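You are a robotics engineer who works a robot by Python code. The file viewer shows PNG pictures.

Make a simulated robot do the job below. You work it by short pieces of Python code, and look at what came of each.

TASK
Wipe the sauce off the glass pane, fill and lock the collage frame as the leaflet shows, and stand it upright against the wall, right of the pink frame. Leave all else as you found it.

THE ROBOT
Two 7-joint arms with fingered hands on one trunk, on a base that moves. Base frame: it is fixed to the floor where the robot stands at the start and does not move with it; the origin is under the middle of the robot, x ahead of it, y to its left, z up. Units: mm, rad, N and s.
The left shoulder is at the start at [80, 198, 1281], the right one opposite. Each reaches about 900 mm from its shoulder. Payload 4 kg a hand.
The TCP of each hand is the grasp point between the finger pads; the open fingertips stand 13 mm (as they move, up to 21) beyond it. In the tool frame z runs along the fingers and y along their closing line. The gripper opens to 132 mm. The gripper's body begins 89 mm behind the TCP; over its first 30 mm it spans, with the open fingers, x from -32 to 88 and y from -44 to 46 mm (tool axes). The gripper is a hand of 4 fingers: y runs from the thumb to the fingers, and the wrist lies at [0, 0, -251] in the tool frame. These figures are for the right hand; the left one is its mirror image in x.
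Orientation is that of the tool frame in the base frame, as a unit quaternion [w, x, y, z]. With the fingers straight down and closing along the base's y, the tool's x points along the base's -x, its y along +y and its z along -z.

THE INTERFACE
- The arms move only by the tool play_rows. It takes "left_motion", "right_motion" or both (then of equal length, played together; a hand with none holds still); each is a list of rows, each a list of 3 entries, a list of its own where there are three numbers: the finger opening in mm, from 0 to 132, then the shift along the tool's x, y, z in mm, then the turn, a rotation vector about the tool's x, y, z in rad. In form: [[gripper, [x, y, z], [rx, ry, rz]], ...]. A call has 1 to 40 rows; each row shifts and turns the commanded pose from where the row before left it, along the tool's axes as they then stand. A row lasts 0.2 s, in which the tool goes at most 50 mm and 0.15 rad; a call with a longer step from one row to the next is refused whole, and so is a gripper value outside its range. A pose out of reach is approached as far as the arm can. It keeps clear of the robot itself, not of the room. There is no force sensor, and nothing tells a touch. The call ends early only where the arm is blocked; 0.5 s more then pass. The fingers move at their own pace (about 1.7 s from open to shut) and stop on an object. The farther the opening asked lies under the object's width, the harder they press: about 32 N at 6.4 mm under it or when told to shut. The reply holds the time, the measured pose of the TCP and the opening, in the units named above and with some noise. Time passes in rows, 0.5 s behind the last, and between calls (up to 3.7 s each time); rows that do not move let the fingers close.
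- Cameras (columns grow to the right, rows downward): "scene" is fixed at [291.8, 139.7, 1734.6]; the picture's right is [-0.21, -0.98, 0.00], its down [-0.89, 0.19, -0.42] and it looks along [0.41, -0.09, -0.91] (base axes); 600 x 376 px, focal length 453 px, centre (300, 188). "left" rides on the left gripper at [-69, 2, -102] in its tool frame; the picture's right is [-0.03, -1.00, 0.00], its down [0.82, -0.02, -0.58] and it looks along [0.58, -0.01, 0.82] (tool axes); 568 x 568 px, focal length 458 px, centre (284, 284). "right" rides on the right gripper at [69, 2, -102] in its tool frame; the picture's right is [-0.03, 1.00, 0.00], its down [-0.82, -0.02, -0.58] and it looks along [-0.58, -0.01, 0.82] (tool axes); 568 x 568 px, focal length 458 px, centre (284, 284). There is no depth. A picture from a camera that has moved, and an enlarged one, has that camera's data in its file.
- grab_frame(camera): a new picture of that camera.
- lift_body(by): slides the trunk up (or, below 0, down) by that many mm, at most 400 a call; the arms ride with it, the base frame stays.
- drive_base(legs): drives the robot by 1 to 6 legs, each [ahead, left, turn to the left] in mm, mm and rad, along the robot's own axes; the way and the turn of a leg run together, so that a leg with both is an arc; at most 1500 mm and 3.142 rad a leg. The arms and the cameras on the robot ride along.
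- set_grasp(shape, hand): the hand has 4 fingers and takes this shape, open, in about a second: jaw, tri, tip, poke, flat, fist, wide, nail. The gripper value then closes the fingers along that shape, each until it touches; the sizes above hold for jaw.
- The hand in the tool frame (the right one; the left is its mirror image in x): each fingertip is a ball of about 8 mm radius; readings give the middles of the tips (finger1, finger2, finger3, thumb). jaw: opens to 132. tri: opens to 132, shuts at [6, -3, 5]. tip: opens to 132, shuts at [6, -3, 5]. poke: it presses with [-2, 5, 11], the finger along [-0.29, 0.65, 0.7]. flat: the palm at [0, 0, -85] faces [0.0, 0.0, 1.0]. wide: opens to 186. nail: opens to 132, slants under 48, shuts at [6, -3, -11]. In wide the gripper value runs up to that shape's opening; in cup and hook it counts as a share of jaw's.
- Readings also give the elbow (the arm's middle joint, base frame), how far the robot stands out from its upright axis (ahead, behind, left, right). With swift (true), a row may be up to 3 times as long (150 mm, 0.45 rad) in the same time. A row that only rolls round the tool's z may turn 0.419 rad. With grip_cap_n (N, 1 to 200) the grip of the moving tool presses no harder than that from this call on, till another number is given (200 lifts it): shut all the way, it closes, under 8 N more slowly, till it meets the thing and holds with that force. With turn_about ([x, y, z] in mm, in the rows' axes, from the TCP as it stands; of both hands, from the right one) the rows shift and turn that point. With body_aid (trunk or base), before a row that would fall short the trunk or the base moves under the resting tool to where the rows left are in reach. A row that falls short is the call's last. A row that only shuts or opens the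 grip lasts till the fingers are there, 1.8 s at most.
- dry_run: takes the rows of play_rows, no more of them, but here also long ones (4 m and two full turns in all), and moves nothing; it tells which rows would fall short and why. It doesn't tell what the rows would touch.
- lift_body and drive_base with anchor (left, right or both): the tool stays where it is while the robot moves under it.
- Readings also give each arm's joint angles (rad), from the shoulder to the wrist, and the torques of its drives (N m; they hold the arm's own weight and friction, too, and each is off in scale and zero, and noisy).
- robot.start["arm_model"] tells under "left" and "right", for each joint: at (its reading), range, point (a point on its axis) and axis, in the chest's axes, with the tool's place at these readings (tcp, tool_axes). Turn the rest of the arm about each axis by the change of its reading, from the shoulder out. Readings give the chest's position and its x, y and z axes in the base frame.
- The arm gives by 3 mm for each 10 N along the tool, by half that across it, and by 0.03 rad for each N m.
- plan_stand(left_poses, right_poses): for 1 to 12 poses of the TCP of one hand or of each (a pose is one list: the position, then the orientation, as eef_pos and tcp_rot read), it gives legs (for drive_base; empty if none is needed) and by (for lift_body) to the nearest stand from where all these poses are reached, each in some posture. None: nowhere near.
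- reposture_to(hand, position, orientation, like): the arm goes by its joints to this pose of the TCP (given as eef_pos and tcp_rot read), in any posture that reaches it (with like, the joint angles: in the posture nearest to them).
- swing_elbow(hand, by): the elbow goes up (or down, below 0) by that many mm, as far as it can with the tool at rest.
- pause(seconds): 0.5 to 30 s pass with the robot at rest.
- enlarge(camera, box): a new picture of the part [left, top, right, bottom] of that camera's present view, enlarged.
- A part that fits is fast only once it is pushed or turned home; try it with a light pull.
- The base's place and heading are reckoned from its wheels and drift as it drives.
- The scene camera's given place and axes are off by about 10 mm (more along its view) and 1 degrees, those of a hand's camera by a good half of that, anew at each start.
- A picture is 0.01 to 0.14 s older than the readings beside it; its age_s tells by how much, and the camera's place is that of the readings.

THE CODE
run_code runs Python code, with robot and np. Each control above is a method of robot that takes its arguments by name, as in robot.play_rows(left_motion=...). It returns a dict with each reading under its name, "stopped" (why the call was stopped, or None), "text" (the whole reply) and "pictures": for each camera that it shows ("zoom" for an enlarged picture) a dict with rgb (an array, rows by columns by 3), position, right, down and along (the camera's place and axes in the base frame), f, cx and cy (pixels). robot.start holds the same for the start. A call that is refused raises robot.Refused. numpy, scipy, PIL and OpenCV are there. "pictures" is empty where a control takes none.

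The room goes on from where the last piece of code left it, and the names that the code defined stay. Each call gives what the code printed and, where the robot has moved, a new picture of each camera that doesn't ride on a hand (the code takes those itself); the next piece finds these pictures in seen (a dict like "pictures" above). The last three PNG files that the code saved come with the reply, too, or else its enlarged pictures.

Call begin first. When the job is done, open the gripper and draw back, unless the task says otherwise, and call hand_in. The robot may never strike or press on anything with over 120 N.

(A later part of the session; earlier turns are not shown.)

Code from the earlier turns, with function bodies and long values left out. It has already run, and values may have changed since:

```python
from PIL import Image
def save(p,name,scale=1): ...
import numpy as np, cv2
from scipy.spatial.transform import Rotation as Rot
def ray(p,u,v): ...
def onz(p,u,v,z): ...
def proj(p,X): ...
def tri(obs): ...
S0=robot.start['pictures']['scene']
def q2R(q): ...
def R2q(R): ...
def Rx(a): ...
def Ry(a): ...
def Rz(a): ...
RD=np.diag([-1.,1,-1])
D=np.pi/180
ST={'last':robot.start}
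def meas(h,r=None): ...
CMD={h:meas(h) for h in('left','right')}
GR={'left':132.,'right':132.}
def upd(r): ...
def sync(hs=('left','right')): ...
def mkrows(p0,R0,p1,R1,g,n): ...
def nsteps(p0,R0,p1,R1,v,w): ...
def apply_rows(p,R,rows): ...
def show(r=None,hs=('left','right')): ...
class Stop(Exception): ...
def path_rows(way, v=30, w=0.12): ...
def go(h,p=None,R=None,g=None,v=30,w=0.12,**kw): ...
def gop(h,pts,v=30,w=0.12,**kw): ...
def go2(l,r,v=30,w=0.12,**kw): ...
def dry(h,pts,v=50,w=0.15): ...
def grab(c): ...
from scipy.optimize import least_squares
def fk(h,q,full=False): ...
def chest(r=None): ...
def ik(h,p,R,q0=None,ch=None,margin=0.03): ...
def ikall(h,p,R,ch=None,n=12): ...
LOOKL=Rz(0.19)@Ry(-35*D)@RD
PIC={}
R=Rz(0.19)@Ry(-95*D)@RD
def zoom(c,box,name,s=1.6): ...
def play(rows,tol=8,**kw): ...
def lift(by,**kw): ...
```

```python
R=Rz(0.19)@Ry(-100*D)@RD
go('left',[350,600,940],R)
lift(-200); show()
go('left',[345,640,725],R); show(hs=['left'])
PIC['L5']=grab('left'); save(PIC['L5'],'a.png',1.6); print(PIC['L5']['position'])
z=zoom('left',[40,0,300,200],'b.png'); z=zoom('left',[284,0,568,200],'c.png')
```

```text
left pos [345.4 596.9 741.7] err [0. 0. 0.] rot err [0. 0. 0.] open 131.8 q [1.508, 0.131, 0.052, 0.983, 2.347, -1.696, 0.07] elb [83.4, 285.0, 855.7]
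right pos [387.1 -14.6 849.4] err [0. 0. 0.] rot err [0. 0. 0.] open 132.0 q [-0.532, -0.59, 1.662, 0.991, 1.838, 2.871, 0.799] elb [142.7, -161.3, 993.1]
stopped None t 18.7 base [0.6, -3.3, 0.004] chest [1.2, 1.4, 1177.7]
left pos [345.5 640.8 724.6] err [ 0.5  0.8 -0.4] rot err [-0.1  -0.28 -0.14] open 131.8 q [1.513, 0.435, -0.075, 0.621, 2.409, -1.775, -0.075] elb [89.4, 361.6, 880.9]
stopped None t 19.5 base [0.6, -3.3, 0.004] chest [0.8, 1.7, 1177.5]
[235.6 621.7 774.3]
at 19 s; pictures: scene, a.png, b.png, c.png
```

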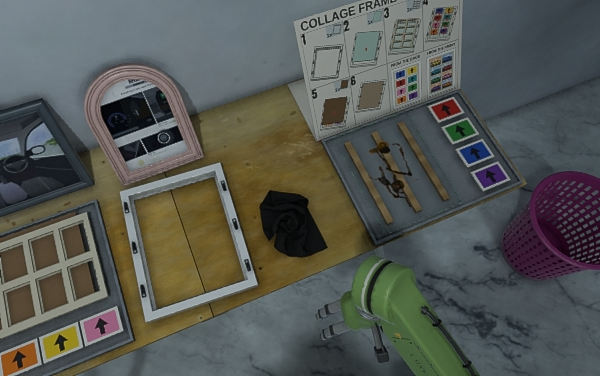

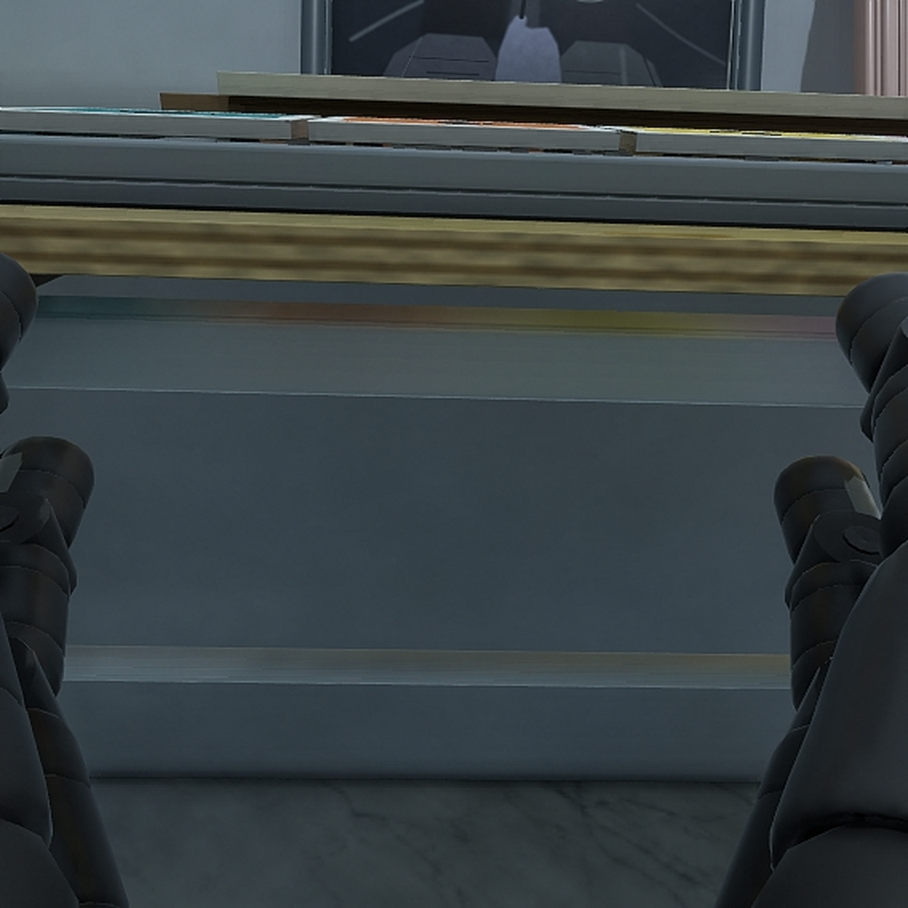

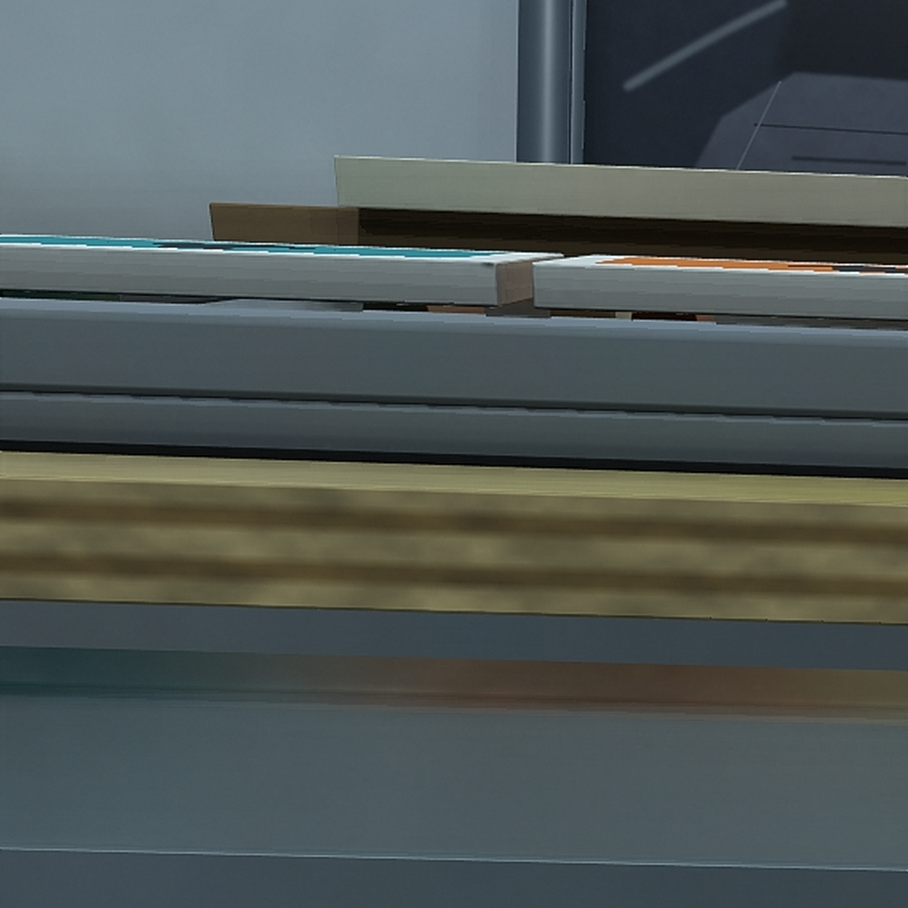

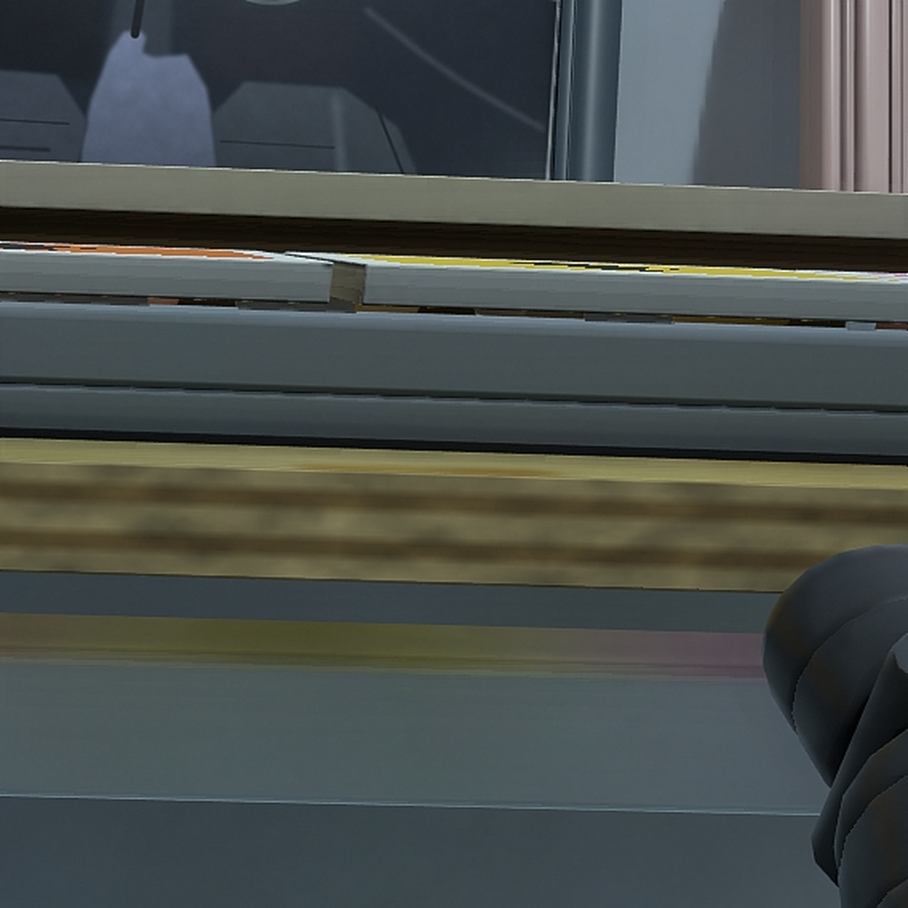

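```python
go('left',[340,600,800],Rz(0.19)@Ry(-85*D)@RD)
lift(200)
def settle(t=0.5): return upd(robot.pause(seconds=t))
CAL={'left':[],'right':[]}
def campose(h,target,dist,tilt,yaw,roll=0):
    # tool pose such that camera looks at target; tilt = forward tilt of tool from vertical
    R=Rz(yaw)@Rx(roll)@Ry(-tilt)@RD
    if h=='right': R=R@Rz(np.pi)
    s=-1 if h=='left' else 1
    c=np.array([69*s,2,-102.]); a=np.array([-0.58*s,-0.01,0.82])
    C=np.array(target,float)-dist*(R@a)
    return C-R@c,R
views=[]
for tgt,dist,tilt,yaw,roll in [([540,560,750],380,35,11,0),([540,560,750],330,60,11,0),([540,560,750],330,45,45,0),([540,560,750],330,45,-20,0),([540,560,750],330,20,11,0),([540,520,750],330,35,11,25),([540,520,750],330,35,11,-20),([540,560,750],300,30,70,0),([560,420,750],350,35,11,0),([620,300,750],400,45,0,0)]:
    p,R=campose('left',tgt,dist,tilt*D,yaw*D,roll*D); q,e=ik('left',p,R); print(p,q,round(e,1)); views.append((p,R))
```

```text
[ 543.38  562.49 1008.53] [ 0.81  0.25  0.43  1.35  0.92 -1.85  1.61] 0.0
[456.5  545.09 940.3 ] [ 1.08 -0.18  0.38  1.52  1.22 -1.28  0.88] 0.0
[515.98 537.82 955.77] [ 0.6  -0.05  0.36  1.62  0.24 -1.36  2.14] 0.0
[509.75 572.39 955.77] [ 1.03  0.4   0.3   1.04  1.37 -1.89  0.86] 0.0
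[596.05 572.22 950.3 ] [ 0.69  0.64  0.24  0.88  0.7  -1.75  1.62] 0.0
[560.07 435.42 939.35] [ 0.34 -0.04  0.33  1.62  0.14 -1.45  1.71] 0.0
[529.67 591.82 945.31] [ 0.98  0.46  0.32  0.94  1.2  -1.77  1.46] 0.0
[545.54 578.13 927.21] [ 0.56  0.37  0.28  1.15  0.18 -1.66  2.73] 0.0
[563.3  422.17 978.4 ] [ 0.52 -0.03  0.51  1.56  0.73 -1.76  1.82] 0.0
[ 575.45  302.   1025.06] [ 0.32 -0.12  0.41  1.89  0.74 -1.7   1.82] 0.0
at 24 s; pictures: scene
```

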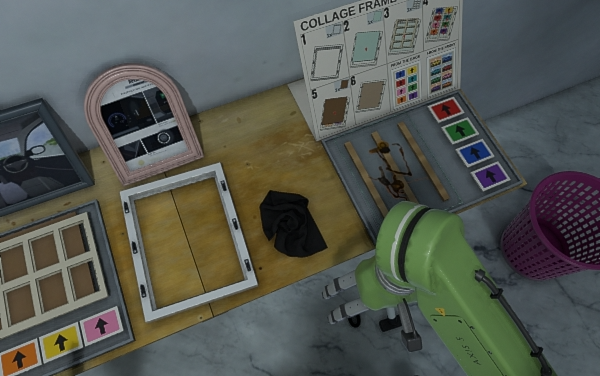

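```python
r=upd(robot.set_grasp(shape='wide',hand='left')); GR['left']=186.; print(r['left_opening'],r['left_fingertips'])
for p,R in views:
    go('left',p,R,v=40,w=0.14); settle(1.0)
    CAL['left'].append(grab('left'))
def mont(ps,name,cols=4,s=0.6):
    ims=[cv2.resize(np.asarray(p['rgb']),None,fx=s,fy=s,interpolation=cv2.INTER_AREA) for p in ps]
    while len(ims)%cols: ims.append(np.zeros_like(ims[0]))
    Image.fromarray(np.vstack([np.hstack(ims[i:i+cols]) for i in range(0,len(ims),cols)])).save(name)
mont(CAL['left'],'a.png'); save(CAL['left'][-1],'b.png',1.6); show()
```

```text
186.1 [[-18.3, 101.5, -11.8], [18.0, 102.0, -12.5], [17.5, -102.3, -12.6], [-17.9, -100.8, -13.7]]
left pos [ 576.4  302.4 1023.5] err [ 0.95  0.4  -1.56] rot err [0.11 0.08 0.04] open 186.1 q [0.312, -0.34, 0.805, 1.63, 0.698, -1.6, 1.768] elb [127.2, 213.8, 1083.7]
right pos [ 388.2  -15.1 1049. ] err [-0.6 -0.7 -1. ] rot err [0.11 0.   0.  ] open 132.0 q [-0.536, -0.599, 1.681, 0.984, 1.826, 2.88, 0.792] elb [143.5, -160.6, 1189.6]
stopped None t 53.0 base [0.6, -3.3, 0.004] chest [2.3, 0.5, 1373.6]
at 53 s; pictures: scene, a.png, b.png
```

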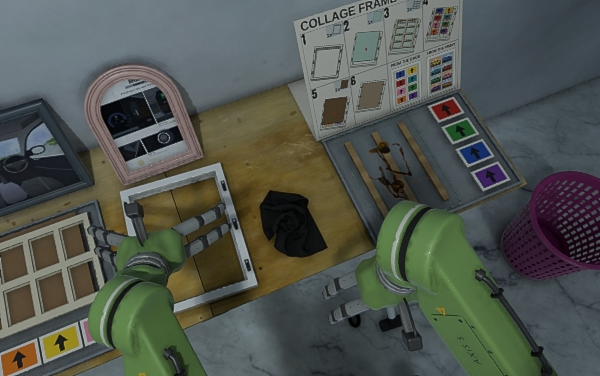

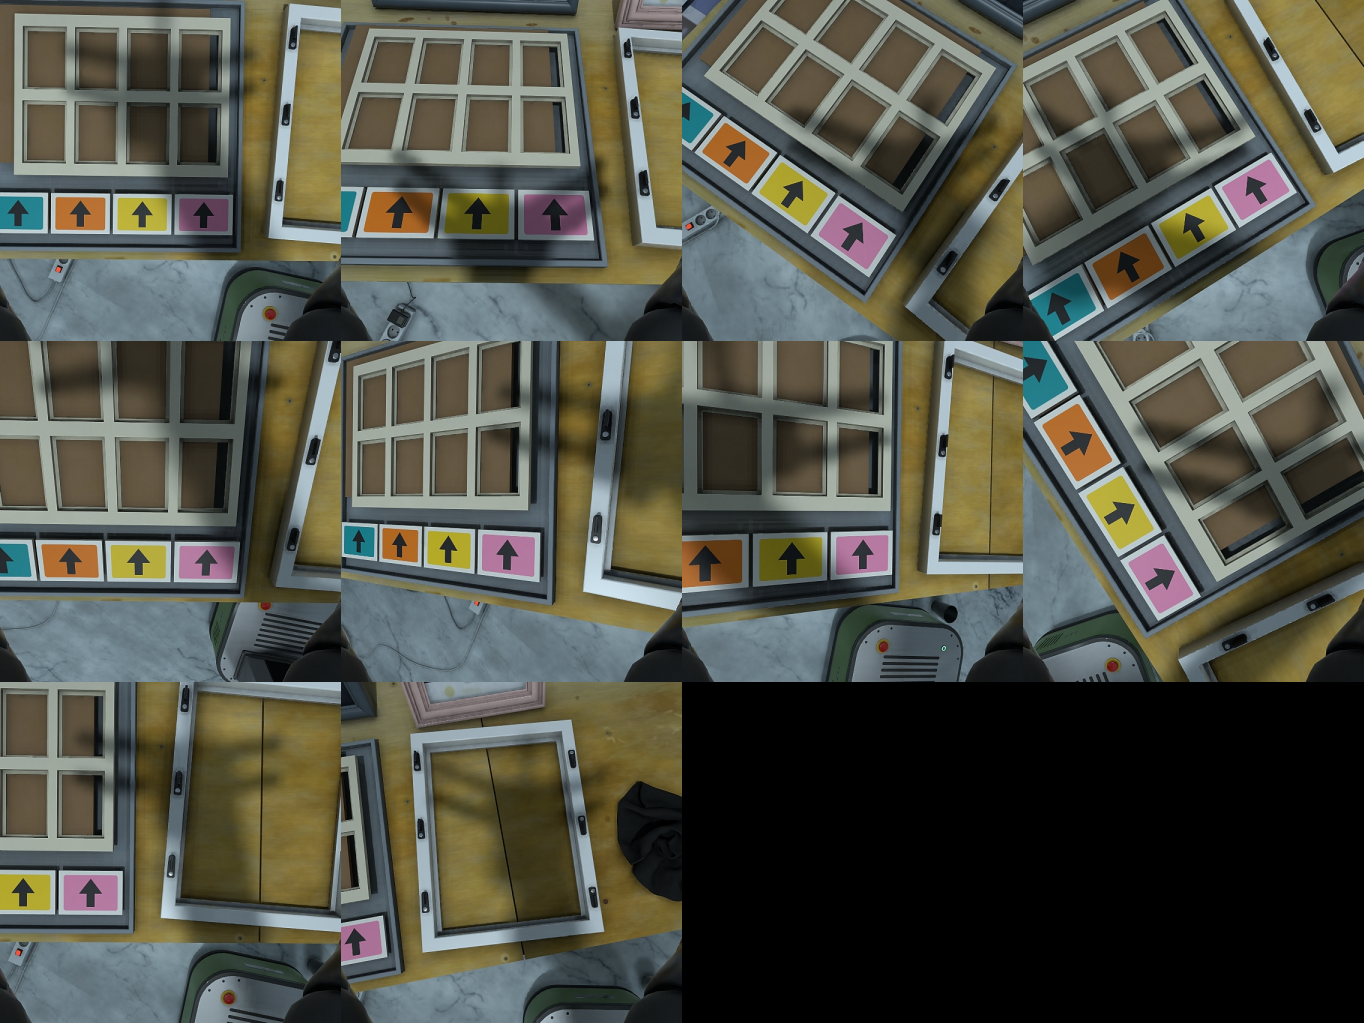

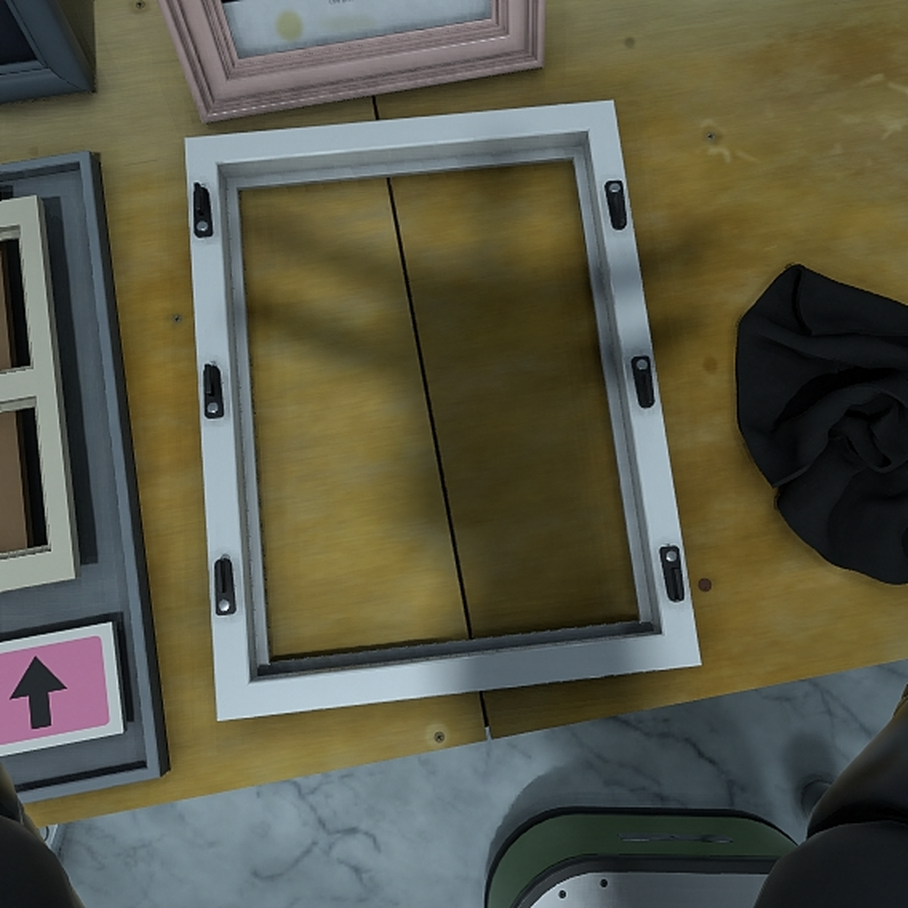

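```python
HE={'left':np.zeros(6),'right':np.zeros(6),'scene':np.zeros(6)}
def camR(p):
    M=np.array([p['right'],p['down'],p['along']],float).T
    U,_,Vt=np.linalg.svd(M); return U@Vt
def corr(p,x):
    R=camR(p); R2=R@Rot.from_rotvec(x[3:6]).as_matrix()
    q=dict(p); q['position']=np.array(p['position'],float)+R@x[:3]; q['right'],q['down'],q['along']=R2.T
    return q
PO=0.5  # pixel index i has its centre at i+0.5
def rectify(p,c,z,half,res=0.25,yaw=0.0,gray=False):
    hx,hy=(half,half) if np.isscalar(half) else half
    nx,ny=int(2*hx/res),int(2*hy/res)
    a=hx-(np.arange(nx)+0.5)*res; b=hy-(np.arange(ny)+0.5)*res
    A,B=np.meshgrid(a,b,indexing='ij')
    X=np.stack([c[0]+A*np.cos(yaw)-B*np.sin(yaw),c[1]+A*np.sin(yaw)+B*np.cos(yaw),np.full_like(A,z)],-1)
    uv=proj(p,X)-PO
    im=np.asarray(p['rgb']).astype(np.float32)
    o=cv2.remap(im,uv[...,0].astype(np.float32),uv[...,1].astype(np.float32),cv2.INTER_CUBIC,borderValue=0)
    return o.mean(-1) if gray else np.clip(o,0,255).astype(np.uint8)
def inview(p,X,m=15):
    uv=proj(p,X); h,w=p['rgb'].shape[:2]; return m<uv[0]<w-m and m<uv[1]<h-m
def track(pref,p,X,half=14,search=10,res=0.25):
    T=rectify(pref,X,X[2],half,res,gray=True); I=rectify(p,X,X[2],half+search,res,gray=True)
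    f=lambda a:np.log(cv2.GaussianBlur(a,(0,0),1.5).clip(1)+8)
    m=cv2.matchTemplate(f(I),f(T),cv2.TM_CCOEFF_NORMED); _,mx,_,(j,i)=cv2.minMaxLoc(m)
    if not(0<i<m.shape[0]-1 and 0<j<m.shape[1]-1): return None,0
    di=0.5*(m[i-1,j]-m[i+1,j])/(m[i-1,j]-2*m[i,j]+m[i+1,j]); dj=0.5*(m[i,j-1]-m[i,j+1])/(m[i,j-1]-2*m[i,j]+m[i,j+1])
    n=(m.shape[0]-1)/2
    Y=np.array(X,float)+np.array([-(i+di-n)*res,-(j+dj-n)*res,0])
    return proj(p,Y),mx
L1,L2=PIC['L1'],PIC['L2']
pts=[]
for a,b in [((174,498),(407,616)),((322,499),(550,617)),((470,501),(692,618))]:
    X,e=tri([(L1,a[0]/1.6,a[1]/1.6),(L2,b[0]/1.6,b[1]/1.6)]); print(X,e); pts.append(X)
pts.append(onz(L2,264/1.6,615/1.6,pts[0][2]))
X,e=tri([(L1,615/1.6,181/1.6),(L2,823/1.6,302/1.6),(CAL['left'][-1],177/1.6,318/1.6)]); print(X,e); pts.append(X)
pts.append(onz(CAL['left'][-1],439/1.6,737/1.6,X[2]))
print(pts)
```

```text
[461.12 663.2  765.65] [1.0, 1.0]
[477.38 582.83 767.04] [1.1, 1.1]
[493.11 502.29 766.51] [1.1, 1.1]
[694.13 456.   746.53] [0.6, 1.9, 2.3]
[array([461.12, 663.2 , 765.65]), array([477.38, 582.83, 767.04]), array([493.11, 502.29, 766.51]), array([444.27, 743.56, 765.65]), array([694.13, 456.  , 746.53]), array([473.29, 303.53, 746.53])]
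at 53 s; pictures: none, as the robot has not moved
```

```python
LV=CAL['left']+[PIC['L1'],PIC['L2'],PIC['L3']]
PTS=np.array(pts); REF=[0,0,0,11,8,9]
def gather(views,PTS,refs,he,search=10,thr=0.85):
    obs=[]
    for k,X in enumerate(PTS):
        pr=refs[k]
        for i,p in enumerate(views):
            pc=corr(p,he)
            if not all(inview(pc,X+np.array([a,b,0]),3) for a in(-20,20) for b in(-20,20)): continue
            uv,s=track(pr,pc,X,half=(20 if X[2]>757 else 7),search=search)
            if s>thr: obs.append((i,k,uv,s))
    return obs
def ba(views,obs,PTS,he,fitf=False):
    def f(x):
        he=x[:6]; P=x[8:].reshape(-1,3); cs=[corr(p,he) for p in views]
        if fitf:
            for c in cs: c['f']=c['f']*(1+x[6])
        r=[proj(cs[i],P[k])-uv for i,k,uv,s in obs]
        return np.r_[np.concatenate(r),x[6:8]*1e-1,(P-PTS).ravel()*0.003]
    s=least_squares(f,np.r_[he,0,0,PTS.ravel()],loss='soft_l1',f_scale=0.5,x_scale='jac')
    return s.x[:6],s.x[8:].reshape(-1,3),s.fun[:2*len(obs)].reshape(-1,2),s.x[6]
he=np.zeros(6)
for it in range(3):
    obs=gather(LV,PTS,[corr(LV[i],he) for i in REF],he,thr=0.8)
    he,PTS,res,_=ba(LV,obs,PTS,he); print(len(obs),he[:3],he[3:]/D,'rms',np.sqrt((res**2).mean()))
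print(PTS)
for i in range(len(LV)): print(i,[(k,res[j].round(2).tolist()) for j,(ii,k,_,_) in enumerate(obs) if ii==i])
h2,P2,res2,df=ba(LV,obs,PTS,he,True); print(h2[:3],h2[3:]/D,df,np.sqrt((res2**2).mean()),P2)
```

```text
43 [ 3.22  3.22 -2.49] [-0.42  0.04 -0.5 ] rms 0.7129265627892077
45 [ 3.05  3.   -2.67] [-0.46  0.06 -0.42] rms 0.7176208404847748
44 [ 3.58  3.01 -3.11] [-0.47 -0.03 -0.52] rms 0.7136164819797957
[[452.74 661.47 768.23]
 [468.77 580.49 768.64]
 [485.46 499.34 769.21]
 [440.99 739.4  766.93]
 [691.06 452.49 750.14]
 [465.93 298.37 752.67]]
0 [(0, [-1.45, 0.54]), (1, [-1.28, 0.85]), (2, [-1.16, 0.98]), (4, [-0.45, 0.75])]
1 [(0, [0.2, 0.66]), (1, [0.86, 0.5]), (2, [1.18, 0.41]), (4, [1.1, 0.83])]
2 [(0, [-0.23, -0.05]), (1, [-0.44, 0.21]), (2, [-0.58, 0.21])]
3 [(0, [0.11, 0.09]), (1, [0.12, 0.07]), (2, [-0.13, 0.28]), (3, [0.26, 0.17])]
4 [(0, [1.76, -0.94]), (1, [1.36, -0.58]), (2, [1.02, -0.17]), (4, [0.96, -0.07])]
5 [(0, [-1.08, 0.15]), (1, [-1.34, 0.21]), (2, [-1.92, 0.04]), (3, [-0.18, 0.1]), (4, [-1.51, 0.13])]
6 [(1, [-0.07, -1.08]), (2, [0.02, -0.94]), (4, [0.24, -0.7])]
7 [(0, [0.43, 0.14]), (1, [0.14, 0.04]), (2, [0.15, -0.08])]
8 [(2, [-0.05, -1.83]), (4, [0.01, -1.36]), (5, [0.13, -0.48])]
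9 [(5, [-0.06, 0.53])]
10 [(0, [0.64, 0.08]), (1, [0.52, 0.13]), (2, [0.31, 0.23])]
11 [(0, [0.08, -0.99]), (1, [0.03, -0.63]), (2, [0.19, -0.57]), (3, [-0.06, -1.3])]
12 [(0, [-0.66, -0.34]), (1, [-0.48, -0.28]), (4, [-0.19, 0.38])]
[ 3.59  2.99 -3.4 ] [-0.47 -0.03 -0.52] 0.0009377994898767796 0.7136785316852053 [[452.73 661.47 768.23]
 [468.77 580.49 768.64]
 [485.46 499.33 769.19]
 [440.97 739.41 766.88]
 [691.07 452.5  750.11]
 [465.94 298.37 752.63]]
at 53 s; pictures: none, as the robot has not moved
```

```python
HE['left']=he.copy()
def G(c): return corr(grab(c),HE[c])
p0,R0_=views[0]
go('left',p0,R0_,v=40,w=0.14); settle(1)
ref=G('left')
def shift(p):
    o=[]
    for X in PTS[:3]:
        uv,s=track(ref,p,X,half=20); o.append(onz(p,*uv,X[2])-X)
    return np.mean(o,0)[:2]
for i in range(3):
    settle(1); p=G('left'); print('rest',p['position'],shift(p))
for d in ([40,0,0],[-40,0,0],[0,40,0],[0,-40,0],[0,0,40],[0,0,-40]):
    go('left',p0+d); go('left',p0); settle(1); p=G('left'); print(d,p['position'],shift(p),ST['last']['chest position'])
```

```text
rest [ 539.43  558.12 1133.88] [-0.01  0.02]
rest [ 539.43  558.02 1133.88] [-0.   -0.06]
rest [ 539.43  558.02 1133.88] [-0.01 -0.05]
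[40, 0, 0] [ 540.83  558.82 1134.28] [-0.47  1.44] [1.5, 2.2, 1375.3]
[-40, 0, 0] [ 540.52  559.62 1133.88] [1.11 1.44] [2.2, 1.5, 1373.0]
[0, 40, 0] [ 539.52  558.22 1134.68] [-0.57  0.73] [2.3, 2.3, 1373.9]
[0, -40, 0] [ 539.82  557.51 1136.17] [0.04 2.06] [2.3, 2.2, 1373.9]
[0, 0, 40] [ 539.23  558.02 1135.68] [-0.21  0.7 ] [2.3, 2.1, 1373.9]
[0, 0, -40] [ 539.32  558.92 1134.58] [0.53 1.27] [2.3, 2.2, 1373.9]
at 76 s; pictures: scene
```

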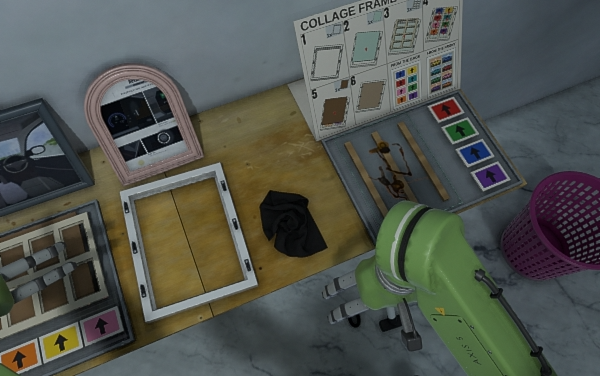

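```python
ref=G('left')
def rawshift(p):
    q=dict(ref); q['rgb']=p['rgb']; o=[]
    for X in PTS[[0,1,2,4]]:
        uv,s=track(ref,q,X,half=20 if X[2]>757 else 7); o.append(onz(q,*uv,X[2])-X)
    return np.array(o)[:,:2].ravel()
for d in ([40,0,0],[-40,0,0],[0,40,0],[0,-40,0],[0,0,40],[0,0,-40],[4,0,0],[-4,0,0],[1,0,0]):
    go('left',p0+d); go('left',p0); settle(0.5); p=G('left'); print(d,meas('left')[0]-p0,Rot.from_matrix(camR(p)@camR(ref).T).as_rotvec()/D,rawshift(p))
for d in (0.5,1,1.5,2,3):
    go('left',p0+[d,0,0]); settle(0.5); p=G('left'); print(d,meas('left')[0]-p0,rawshift(p))
```

```text
[40, 0, 0] [ 1.52 -1.19  0.77] [ 0.02 -0.01  0.05] [-0.99 -0.34 -1.1  -0.28 -1.23 -0.22 -1.44 -0.35]
[-40, 0, 0] [ 1.22 -1.89  1.17] [0.03 0.16 0.03] [-2.28 -0.31 -2.34 -0.27 -2.36 -0.11 -2.52 -0.11]
[0, 40, 0] [ 0.02 -1.59  1.37] [0.1  0.05 0.08] [ 0.07 -0.73  0.07 -0.68  0.   -0.51 -0.23 -0.49]
[0, -40, 0] [ 0.52 -1.49 -1.13] [0.04 0.07 0.09] [ 0.21 -0.53  0.16 -0.52  0.15 -0.36  0.08 -0.22]
[0, 0, 40] [-0.58 -0.29  0.27] [ 0.08  0.05 -0.04] [-0.23 -1.   -0.41 -0.88 -0.5  -0.66 -0.77 -0.47]
[0, 0, -40] [-1.58 -2.79 -0.33] [ 0.04  0.05 -0.01] [0.9  0.37 0.82 0.46 0.77 0.67 0.55 0.78]
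[4, 0, 0] [-0.98 -2.09 -0.83] [0.1  0.11 0.11] [0.33 0.44 0.22 0.39 0.13 0.45 0.23 0.41]
[-4, 0, 0] [-0.38 -0.69  1.37] [ 0.04  0.18 -0.02] [ 0.56 -0.36  0.4  -0.29  0.28 -0.21  0.12 -0.17]
[1, 0, 0] [ 1.22 -1.89  0.57] [0.13 0.1  0.03] [-0.38 -0.83 -0.51 -0.75 -0.58 -0.52 -0.81 -0.46]
0.5 [ 1.52 -2.29  0.67] [-0.98  0.12 -1.02  0.22 -1.11  0.33 -1.46  0.48]
1 [ 1.52 -2.29  0.67] [-0.99  0.12 -1.03  0.22 -1.14  0.32 -1.45  0.47]
1.5 [ 2.12 -1.49 -0.23] [-1.85  0.08 -1.94  0.12 -2.06  0.14 -2.27  0.23]
2 [ 2.62 -1.29 -0.43] [-2.44 -0.2  -2.42 -0.26 -2.45 -0.19 -2.42 -0.33]
3 [ 2.42 -0.49 -0.43] [-3.3  -0.13 -3.25 -0.25 -3.26 -0.3  -3.18 -0.41]
at 99 s; pictures: scene
```

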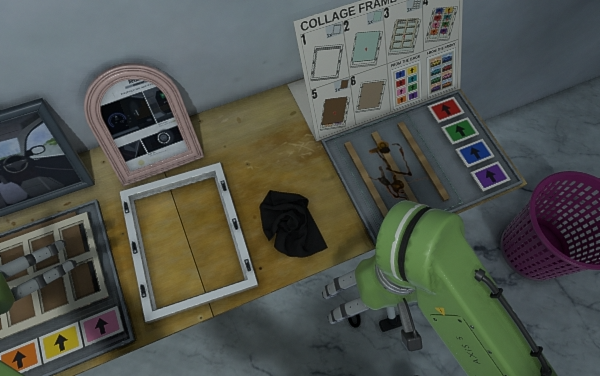

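```python
go('left',[420,330,960],Rz(0.19)@Ry(-45*D)@RD); settle()
go('left',[380,330,900],Rz(-0.3)@Ry(-45*D)@RD); settle()
PIC['F1']=G('left'); save(PIC['F1'],'a.png',1.6)
go('left',[330,420,880],Rz(0.8)@Ry(-45*D)@RD); settle()
PIC['F2']=G('left'); save(PIC['F2'],'b.png',1.6); show()
```

```text
PROBLEM: stopped in row 9 (left hand): the arm was blocked (arm near the robot's body); the commanded pose is now the measured one
time_s: 102.0
left_eef_pos: [437.4, 358.3, 967.5]
left_tcp_rot: [0.369, -0.087, 0.925, 0.036]
left_opening: 186.1
left_shape: wide
left_fingertips: [[-17.9, 103.4, -12.3], [17.8, 102.9, -12.2], [18.0, -103.4, -11.3], [-17.9, -100.8, -13.7]]
left_joint angles: [0.595, -0.675, 0.649, 1.965, 0.712, -1.461, 1.59]
left_joint torques: [1.46, 3.2, 9.01, 6.5, 0.38, 0.61, -0.03]
left_elbow: [20.6, 155.5, 1 ... the tool's z of: [4.538, -0.698]
trunk travel left (down, up): [-783.0, 57.0]
robot x, y, heading: [0.6, -3.3, 0.004]
stands out: [472.0, 275.0, 472.0, 322.0]
chest position: [1.7, 2.1, 1372.9]
chest axes: [[1.0, 0.0001, -0.0018], [-0.0001, 1.0, -0.0012], [0.0018, 0.0012, 1.0]]
stopped in row 9 (left hand): the arm was blocked (arm near the robot's body); the commanded pose is now the measured one
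left pos [437.4 358.3 967.5] err [17.4 28.3  7.5] rot err [-0.15  1.49 -0.08] open 186.1 q [0.595, -0.675, 0.649, 1.965, 0.712, -1.461, 1.59] elb [20.6, 155.5, 1072.9]
stopped stopped in row 9 (left hand): the arm was blocked (arm near the robot's body); the commanded pose is now the measured one t 102.0 base [0.6, -3.3, 0.004] chest [1.7, 2.1, 1372.9]
Traceback (most recent call last):
  File "code19", line 2, in <module>
    go('left',[420,330,960],Rz(0.19)@Ry(-45*D)@RD); settle()
    ~~^^^^^^^^^^^^^^^^^^^^^^^^^^^^^^^^^^^^^^^^^^^^
  File "code5", line 66, in go
    def go(h,p=None,R=None,g=None,v=30,w=0.12,**kw): return play(path_rows([{h:(p,R,g)}],v,w),**kw)
                                                            ~~~~^^^^^^^^^^^^^^^^^^^^^^^^^^^^^^^^^^^
  File "code11", line 15, in play
    raise Stop(r['stopped'])
Stop: stopped in row 9 (left hand): the arm was blocked (arm near the robot's body); the commanded pose is now the measured one
at 102 s; pictures: scene
```

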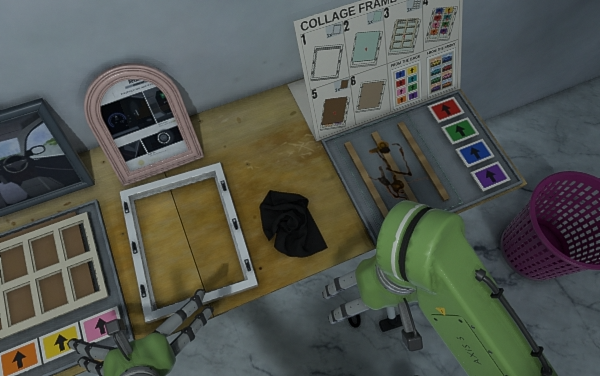

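```python
def play(rows,tol=8,check=True,**kw):
    n=len(next(iter(rows.values())))
    for i in range(0,n,40):
        a={h+'_motion':rows[h][i:i+40] for h in rows}
        if check:
            t=robot.dry_run(**a)['text']
            if 'fall short' in t or 'every row is in reach' not in t:
                print('DRY:',t[:700]); raise Stop('dry')
        r=upd(robot.play_rows(**a,**kw))
        for h in rows:
            CMD[h]=apply_rows(*CMD[h],rows[h][i:i+40]); GR[h]=rows[h][i:i+40][-1][0]
        if r.get('stopped') or 'short' in r['text'] or any(np.linalg.norm(meas(h)[0]-CMD[h][0])>tol for h in rows):
            print('PROBLEM:',r.get('stopped')); print([l for l in r['text'].split('\n') if 'short' in l]); show(r,list(rows)); 
            if r.get('stopped') or 'short' in r['text']: sync(list(rows))
            raise Stop(r['stopped'])
    return r
def elbow(h,by):
    r=upd(robot.swing_elbow(hand=h,by=float(by))); print(r.get('stopped'),r[h+'_elbow'],r[h+'_joint angles']); return r
elbow('left',60); settle(); sync(['left'])
PIC['F1']=G('left'); save(PIC['F1'],'a.png',1.6)
go('left',[400,450,900],Rz(0.6)@Ry(-35*D)@RD); settle()
PIC['F2']=G('left'); save(PIC['F2'],'b.png',1.6); show()
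```

```text
None [20.7, 155.0, 1078.1] [0.595, -0.682, 0.656, 1.951, 0.707, -1.445, 1.58]
left pos [399.5 451.  900.3] err [-0.5  1.   0.3] rot err [-0.04 -0.1  -0.12] open 186.1 q [0.707, -0.565, 0.634, 1.744, 0.473, -1.421, 1.866] elb [47.1, 169.3, 1070.4]
right pos [ 389.   -15.5 1051. ] err [ 0.2 -1.1  1. ] rot err [0.11 0.   0.  ] open 132.0 q [-0.534, -0.59, 1.66, 0.997, 1.833, 2.875, 0.798] elb [141.9, -159.8, 1189.0]
stopped None t 104.9 base [0.6, -3.3, 0.004] chest [2.1, 0.8, 1376.8]
at 105 s; pictures: scene, a.png, b.png
```

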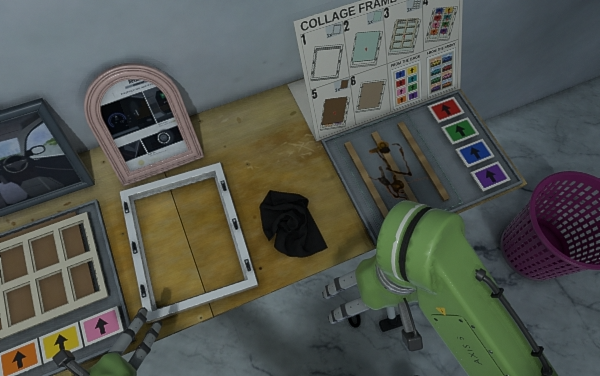

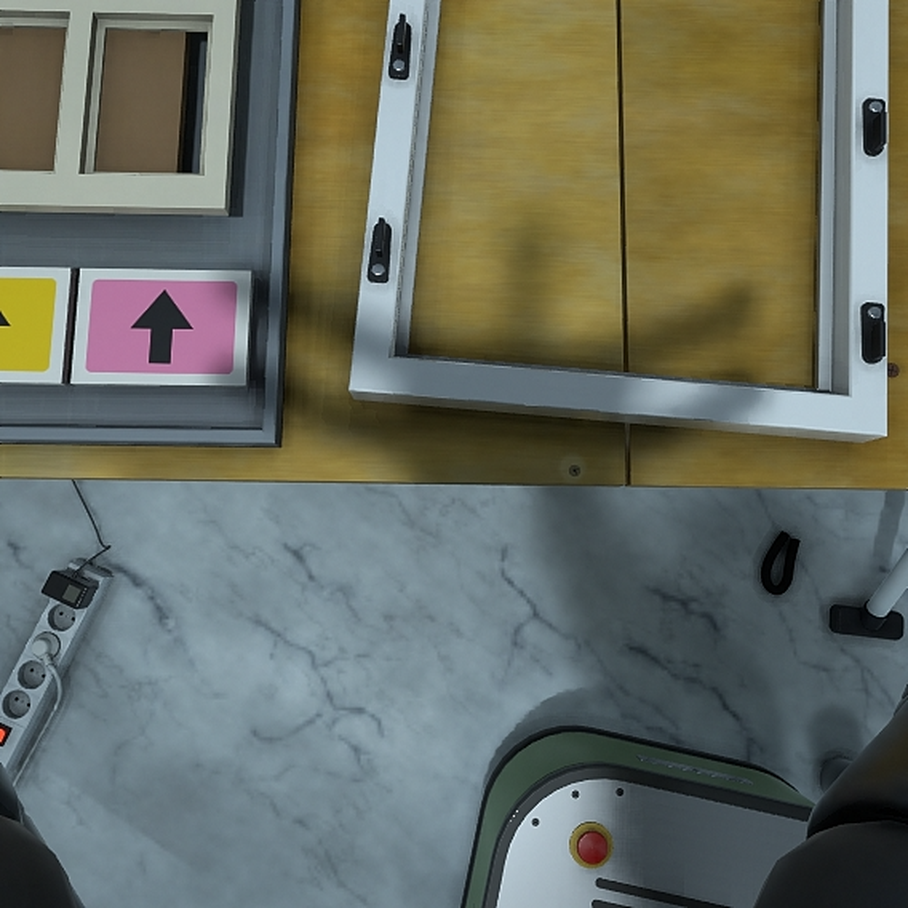

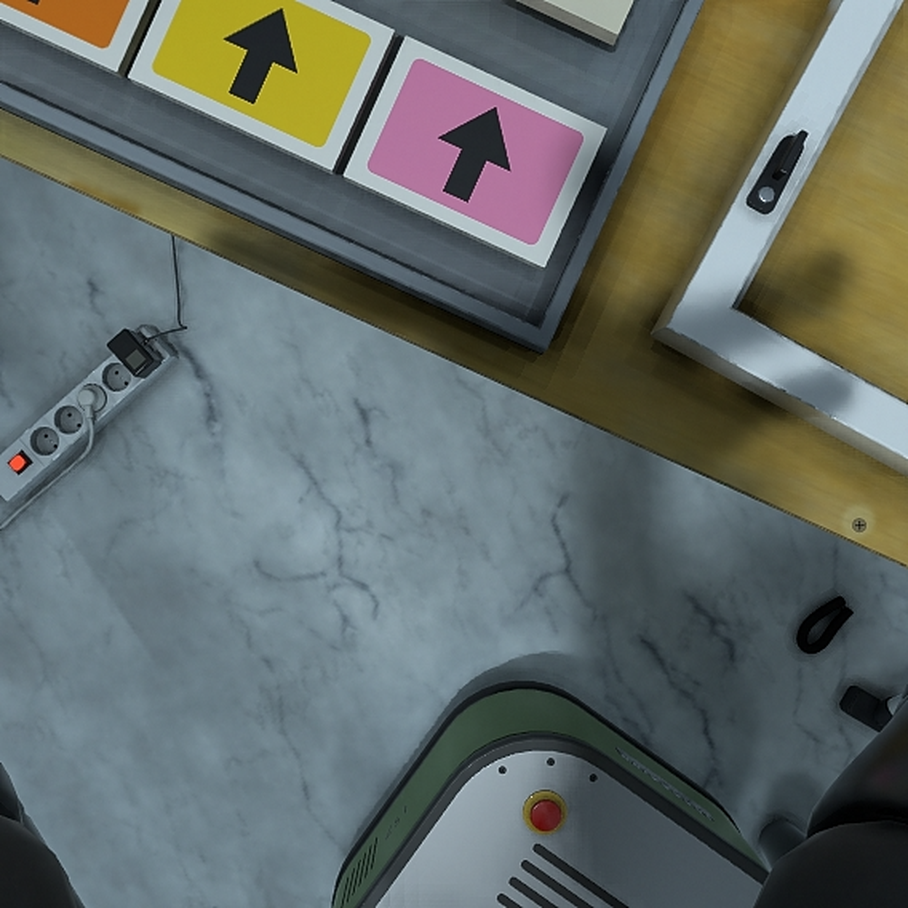

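```python
F1,F2=PIC['F1'],PIC['F2']
for n,a,b in [('loop',(780,565),(822,625)),('foot',(835,615),(845,697)),('strip top',(100,570),(165,345)),('switch',(2,737),(17,463)),('thing',(835,768),(778,830)),('estop',(591,845),(544,815)),('base corner',(560,728),(528,682))]:
    print(n,tri([(F1,a[0]/1.6,a[1]/1.6),(F2,b[0]/1.6,b[1]/1.6)]),onz(F1,a[0]/1.6,a[1]/1.6,0))
z=zoom('left',[440,470,568,568],'a.png',1.2)
c=dict(CAL['left'][6]); im=Image.fromarray(c['rgb'][400:568,330:568]).resize((952,672),Image.LANCZOS); im.save('b.png')
print(onz(S0,545,200,300),onz(S0,530,260,0))
```

```text
loop (array([ 509.88, -143.42,   -8.14]), [0.8, 0.8]) [ 508.36 -139.91    0.  ]
foot (array([ 452.19, -254.66,  -44.12]), [3.4, 3.4]) [ 453.97 -230.82    0.  ]
strip top (array([276.96, 865.08, -66.33]), [0.6, 0.6]) [285.36 835.68   0.  ]
switch (array([  9.22, 935.65, -60.71]), [0.5, 0.5]) [ 31.07 904.69   0.  ]
thing (array([ 237.8 , -268.96,  -11.84]), [1.6, 1.6]) [ 241.24 -262.14    0.  ]
estop (array([148.32, 130.18, 262.44]), [1.1, 1.1]) [65.88 60.33  0.  ]
base corner (array([ 167.72,   94.28, -201.16]), [6.2, 6.2]) [211.28 133.98   0.  ]
[ 714.39 -814.1   300.  ] [ 577.11 -845.41   -0.  ]
at 105 s; pictures: a.png, b.png
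```

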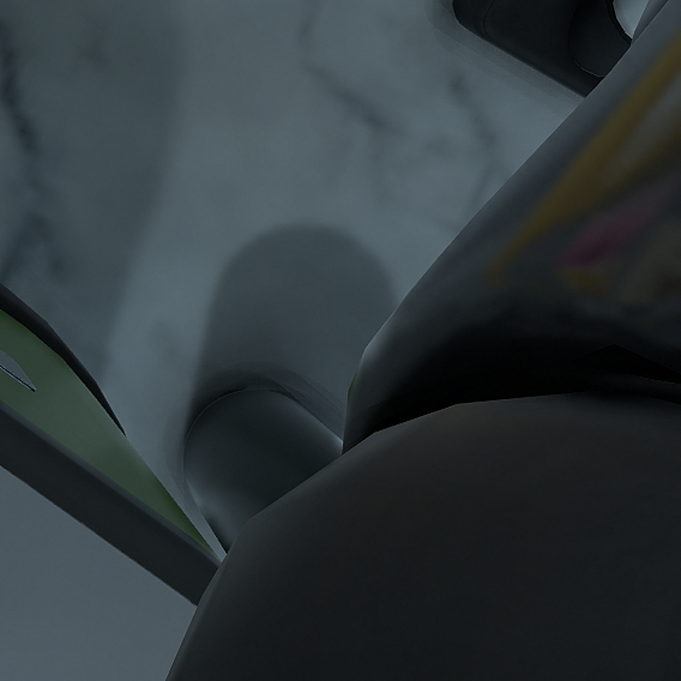

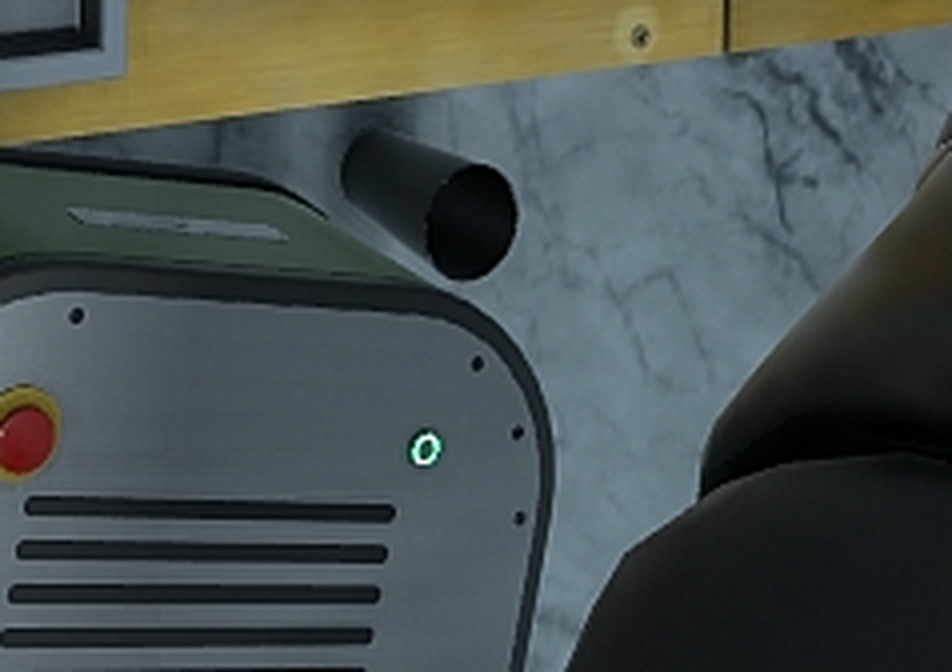

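```python
go('left',[450,480,1000],LOOKL)
r=upd(robot.set_grasp(shape='wide',hand='right')); GR['right']=186.
go('right',[450,-200,1000],RD)
show()
for a in (-1,1):
    print(a,dry('right',[([450,-200,1000],Rz(a*1.5)@RD),([450,-200,1000],Rz(a*3.0)@RD)]))
```

```text
left pos [450.2 479.1 999.9] err [ 0.2 -0.9 -0.1] rot err [ 0.15 -0.18 -0.25] open 186.1 q [0.846, -0.347, 0.855, 1.571, 0.974, -1.906, 1.618] elb [116.4, 240.3, 1089.8]
right pos [ 447.8 -201.4  998.9] err [-2.2 -1.4 -1.1] rot err [0.11 0.   0.  ] open 185.6 q [0.012, -0.518, 1.447, 1.061, 2.051, 2.635, 0.466] elb [151.9, -195.8, 1161.4]
stopped None t 109.1 base [0.6, -3.3, 0.004] chest [2.1, -0.5, 1376.8]
-1 right hand would fall short: row 2 (row 2: joint 6, 7 at its end (1 is at the shoulder); short by 1.0 mm and 0.262 rad; another posture of the arm reaches the last pose; with body_aid the robot looks for a place from which the rows are in reach)
right fingertips at the last pose, as now bent (base frame): [[481.0, -300.0, 1012.0], [445.0, -305.0, 1012.0], [416.0, -103.0, 1013.0], [452.0, -99.0, 1014.0]]
1 every row is in reach
right fingertips at the last pose, as now bent (base frame): [[452.0, -305.0, 1012.0], [416.0, -300.0, 1012.0], [445.0, -98.0, 1013.0], [481.0, -104.0, 1014.0]]
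at 109 s; pictures: scene
```

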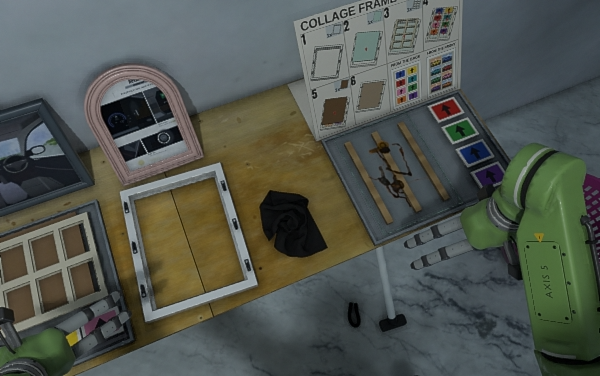

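```python
LOOKR=LOOKL@Rz(np.pi)
for q in ikall('right',[520,-220,1000],LOOKR,n=14): print(q)
print()
for q in ikall('left',[520,300,1000],LOOKL,n=10): print(q)
```

```text
[ 0.16 -0.39  0.72  1.8   2.74  1.88 -2.47]
[ 0.16 -0.77  1.33  1.37  0.68 -1.61  1.72]
[ 0.16 -0.27  0.52  1.93  0.83 -1.95  1.92]
[ 0.16 -0.09  0.2   2.13  0.87 -2.03  1.97]
[ 0.16 -0.7   1.21  1.45  0.71 -1.67  1.75]
[ 0.16 -0.66  1.16  1.5   0.72 -1.7   1.76]
[ 0.16 -0.6   1.06  1.57  2.8   1.74 -2.42]

[ 0.25 -0.36  0.69  1.8   2.59  1.85 -2.21]
[ 0.25 -0.78  1.39  1.29  0.49 -1.54  1.96]
[ 0.25 -0.23  0.48  1.94  0.65 -1.92  2.14]
at 109 s; pictures: none, as the robot has not moved
```

```python
def repost(h,p,R,like=None):
    kw={} if like is None else {'like':[float(x) for x in like]}
    r=upd(robot.reposture_to(hand=h,position=[float(x) for x in p],orientation=R2q(R),**kw))
    print('stopped',r.get('stopped')); 
    if r.get('stopped'): sync([h])
    else: CMD[h]=(np.array(p,float),R)
    show(r,[h]); return r
repost('right',[480,-280,1000],LOOKR,[0.25,-0.55,1.0,1.6,0.74,-1.75,1.8])
settle(); PIC['F3']=G('right'); save(PIC['F3'],'a.png',1.6)
go('right',[430,-400,1000],Rz(-0.3)@Ry(-20*D)@RD@Rz(np.pi)); settle(); PIC['F4']=G('right'); save(PIC['F4'],'b.png',1.6); show()
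```

```text
stopped stopped (right hand): the arm was blocked (arm near the robot's body); the commanded pose is now the measured one
right pos [ 581.  -149.  1064.9] err [0. 0. 0.] rot err [0. 0. 0.] open 185.6 q [0.047, -0.74, 0.901, 1.491, 1.306, -0.361, 1.134] elb [30.5, -196.6, 1085.3]
stopped stopped (right hand): the arm was blocked (arm near the robot's body); the commanded pose is now the measured one t 112.9 base [0.6, -3.3, 0.004] chest [0.8, 0.6, 1367.8]
PROBLEM: stopped in row 2 (right hand): the arm was blocked (arm near the robot's body); the commanded pose is now the measured one
[]
right pos [ 579.1 -150.3 1062.4] err [149.1 249.7  62.4] rot err [ 30.93 -64.96   2.8 ] open 185.6 q [0.056, -0.719, 0.855, 1.546, 1.199, -0.393, 1.257] elb [24.0, -195.7, 1076.8]
stopped stopped in row 2 (right hand): the arm was blocked (arm near the robot's body); the commanded pose is now the measured one t 114.6 base [0.6, -3.3, 0.004] chest [1.6, 0.7, 1363.2]
Traceback (most recent call last):
  File "code24", line 11, in <module>
    go('right',[430,-400,1000],Rz(-0.3)@Ry(-20*D)@RD@Rz(np.pi)); settle(); PIC['F4']=G('right'); save(PIC['F4'],'b.png',1.6); show()
    ~~^^^^^^^^^^^^^^^^^^^^^^^^^^^^^^^^^^^^^^^^^^^^^^^^^^^^^^^^^
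  File "code5", line 66, in go
    def go(h,p=None,R=None,g=None,v=30,w=0.12,**kw): return play(path_rows([{h:(p,R,g)}],v,w),**kw)
                                                            ~~~~^^^^^^^^^^^^^^^^^^^^^^^^^^^^^^^^^^^
  File "code20", line 16, in play
    raise Stop(r['stopped'])
Stop: stopped in row 2 (right hand): the arm was blocked (arm near the robot's body); the commanded pose is now the measured one
at 115 s; pictures: scene, a.png
```

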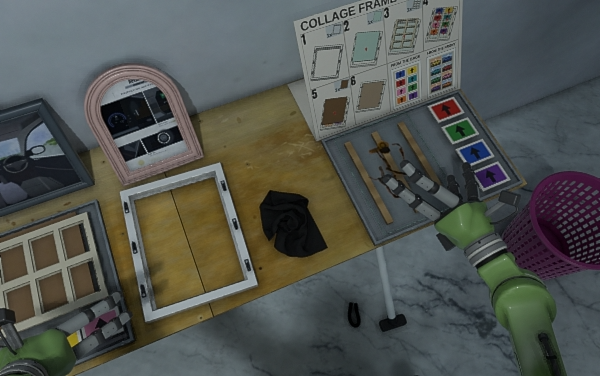

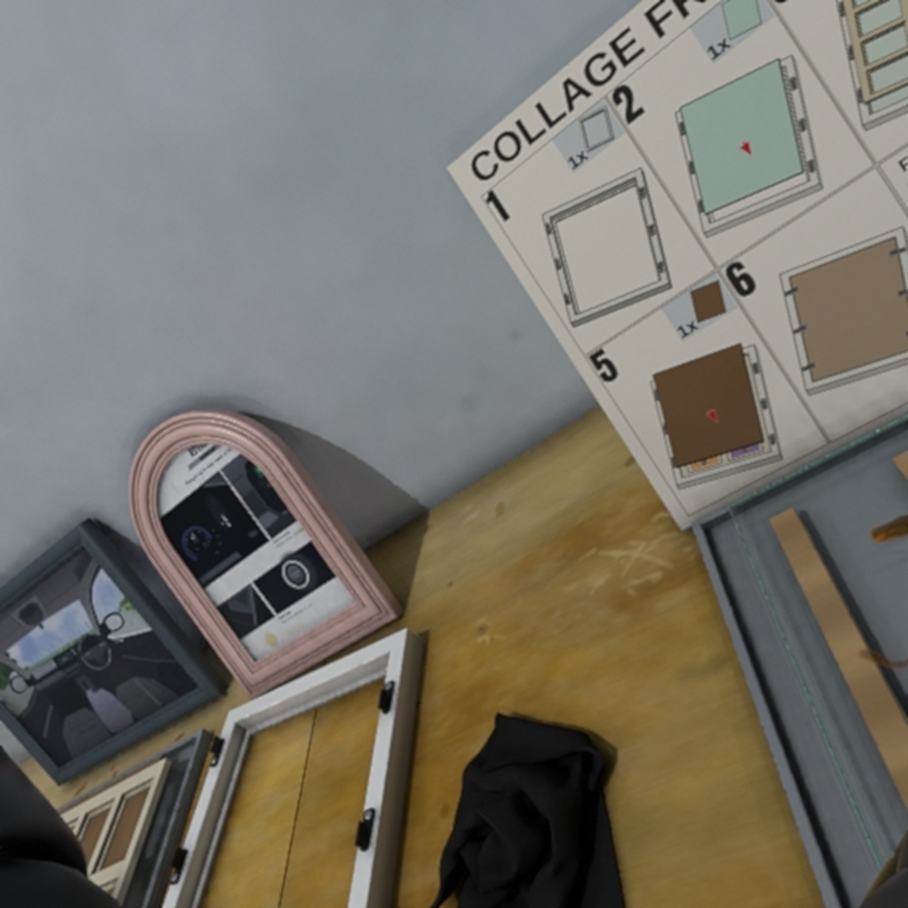

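```python
def base():
    x,y,a=ST['last']['robot x, y, heading']; return np.array([x,y,0.]),a
def wristrel(h,p,R):
    cp,cR=chest(); w=np.array(p)-251*R[:,2]; return cR.T@(w-cp)-np.array([78.5,197 if h=='left' else -198,0])
print(wristrel('right',*meas('right')),wristrel('left',*meas('left')))
print(ST['last']['right_joint torques'])
p,R=meas('right')
go('right',p+[40,0,0],R); show(hs=['right'])
go('right',[620,-200,1030],LOOKR); settle(); show(hs=['right']); print(wristrel('right',*meas('right')))
PIC['R1']=G('right'); save(PIC['R1'],'a.png',1.6)
```

```text
[ 256.19  -13.9  -288.9 ] [ 227.16  253.96 -158.99]
[0.24, 3.33, 9.51, 7.55, 0.48, 0.41, -0.05]
right pos [ 619.5 -150.8 1061.2] err [ 0.4 -0.5 -1.2] rot err [0. 0. 0.] open 185.6 q [0.051, -0.583, 0.853, 1.408, 1.199, -0.384, 1.251] elb [65.9, -198.5, 1079.8]
stopped None t 116.2 base [0.6, -3.3, 0.004] chest [2.0, 1.4, 1368.2]
right pos [ 619.6 -201.2 1032.5] err [-0.4 -1.2  2.5] rot err [-0.1   0.16 -0.32] open 185.6 q [0.075, -0.372, 1.368, 0.944, 0.634, -1.611, 1.801] elb [180.7, -205.8, 1158.4]
stopped None t 119.3 base [0.6, -3.3, 0.004] chest [2.6, 2.3, 1378.9]
[ 397.8   -31.48 -139.61]
at 119 s; pictures: scene, a.png
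```

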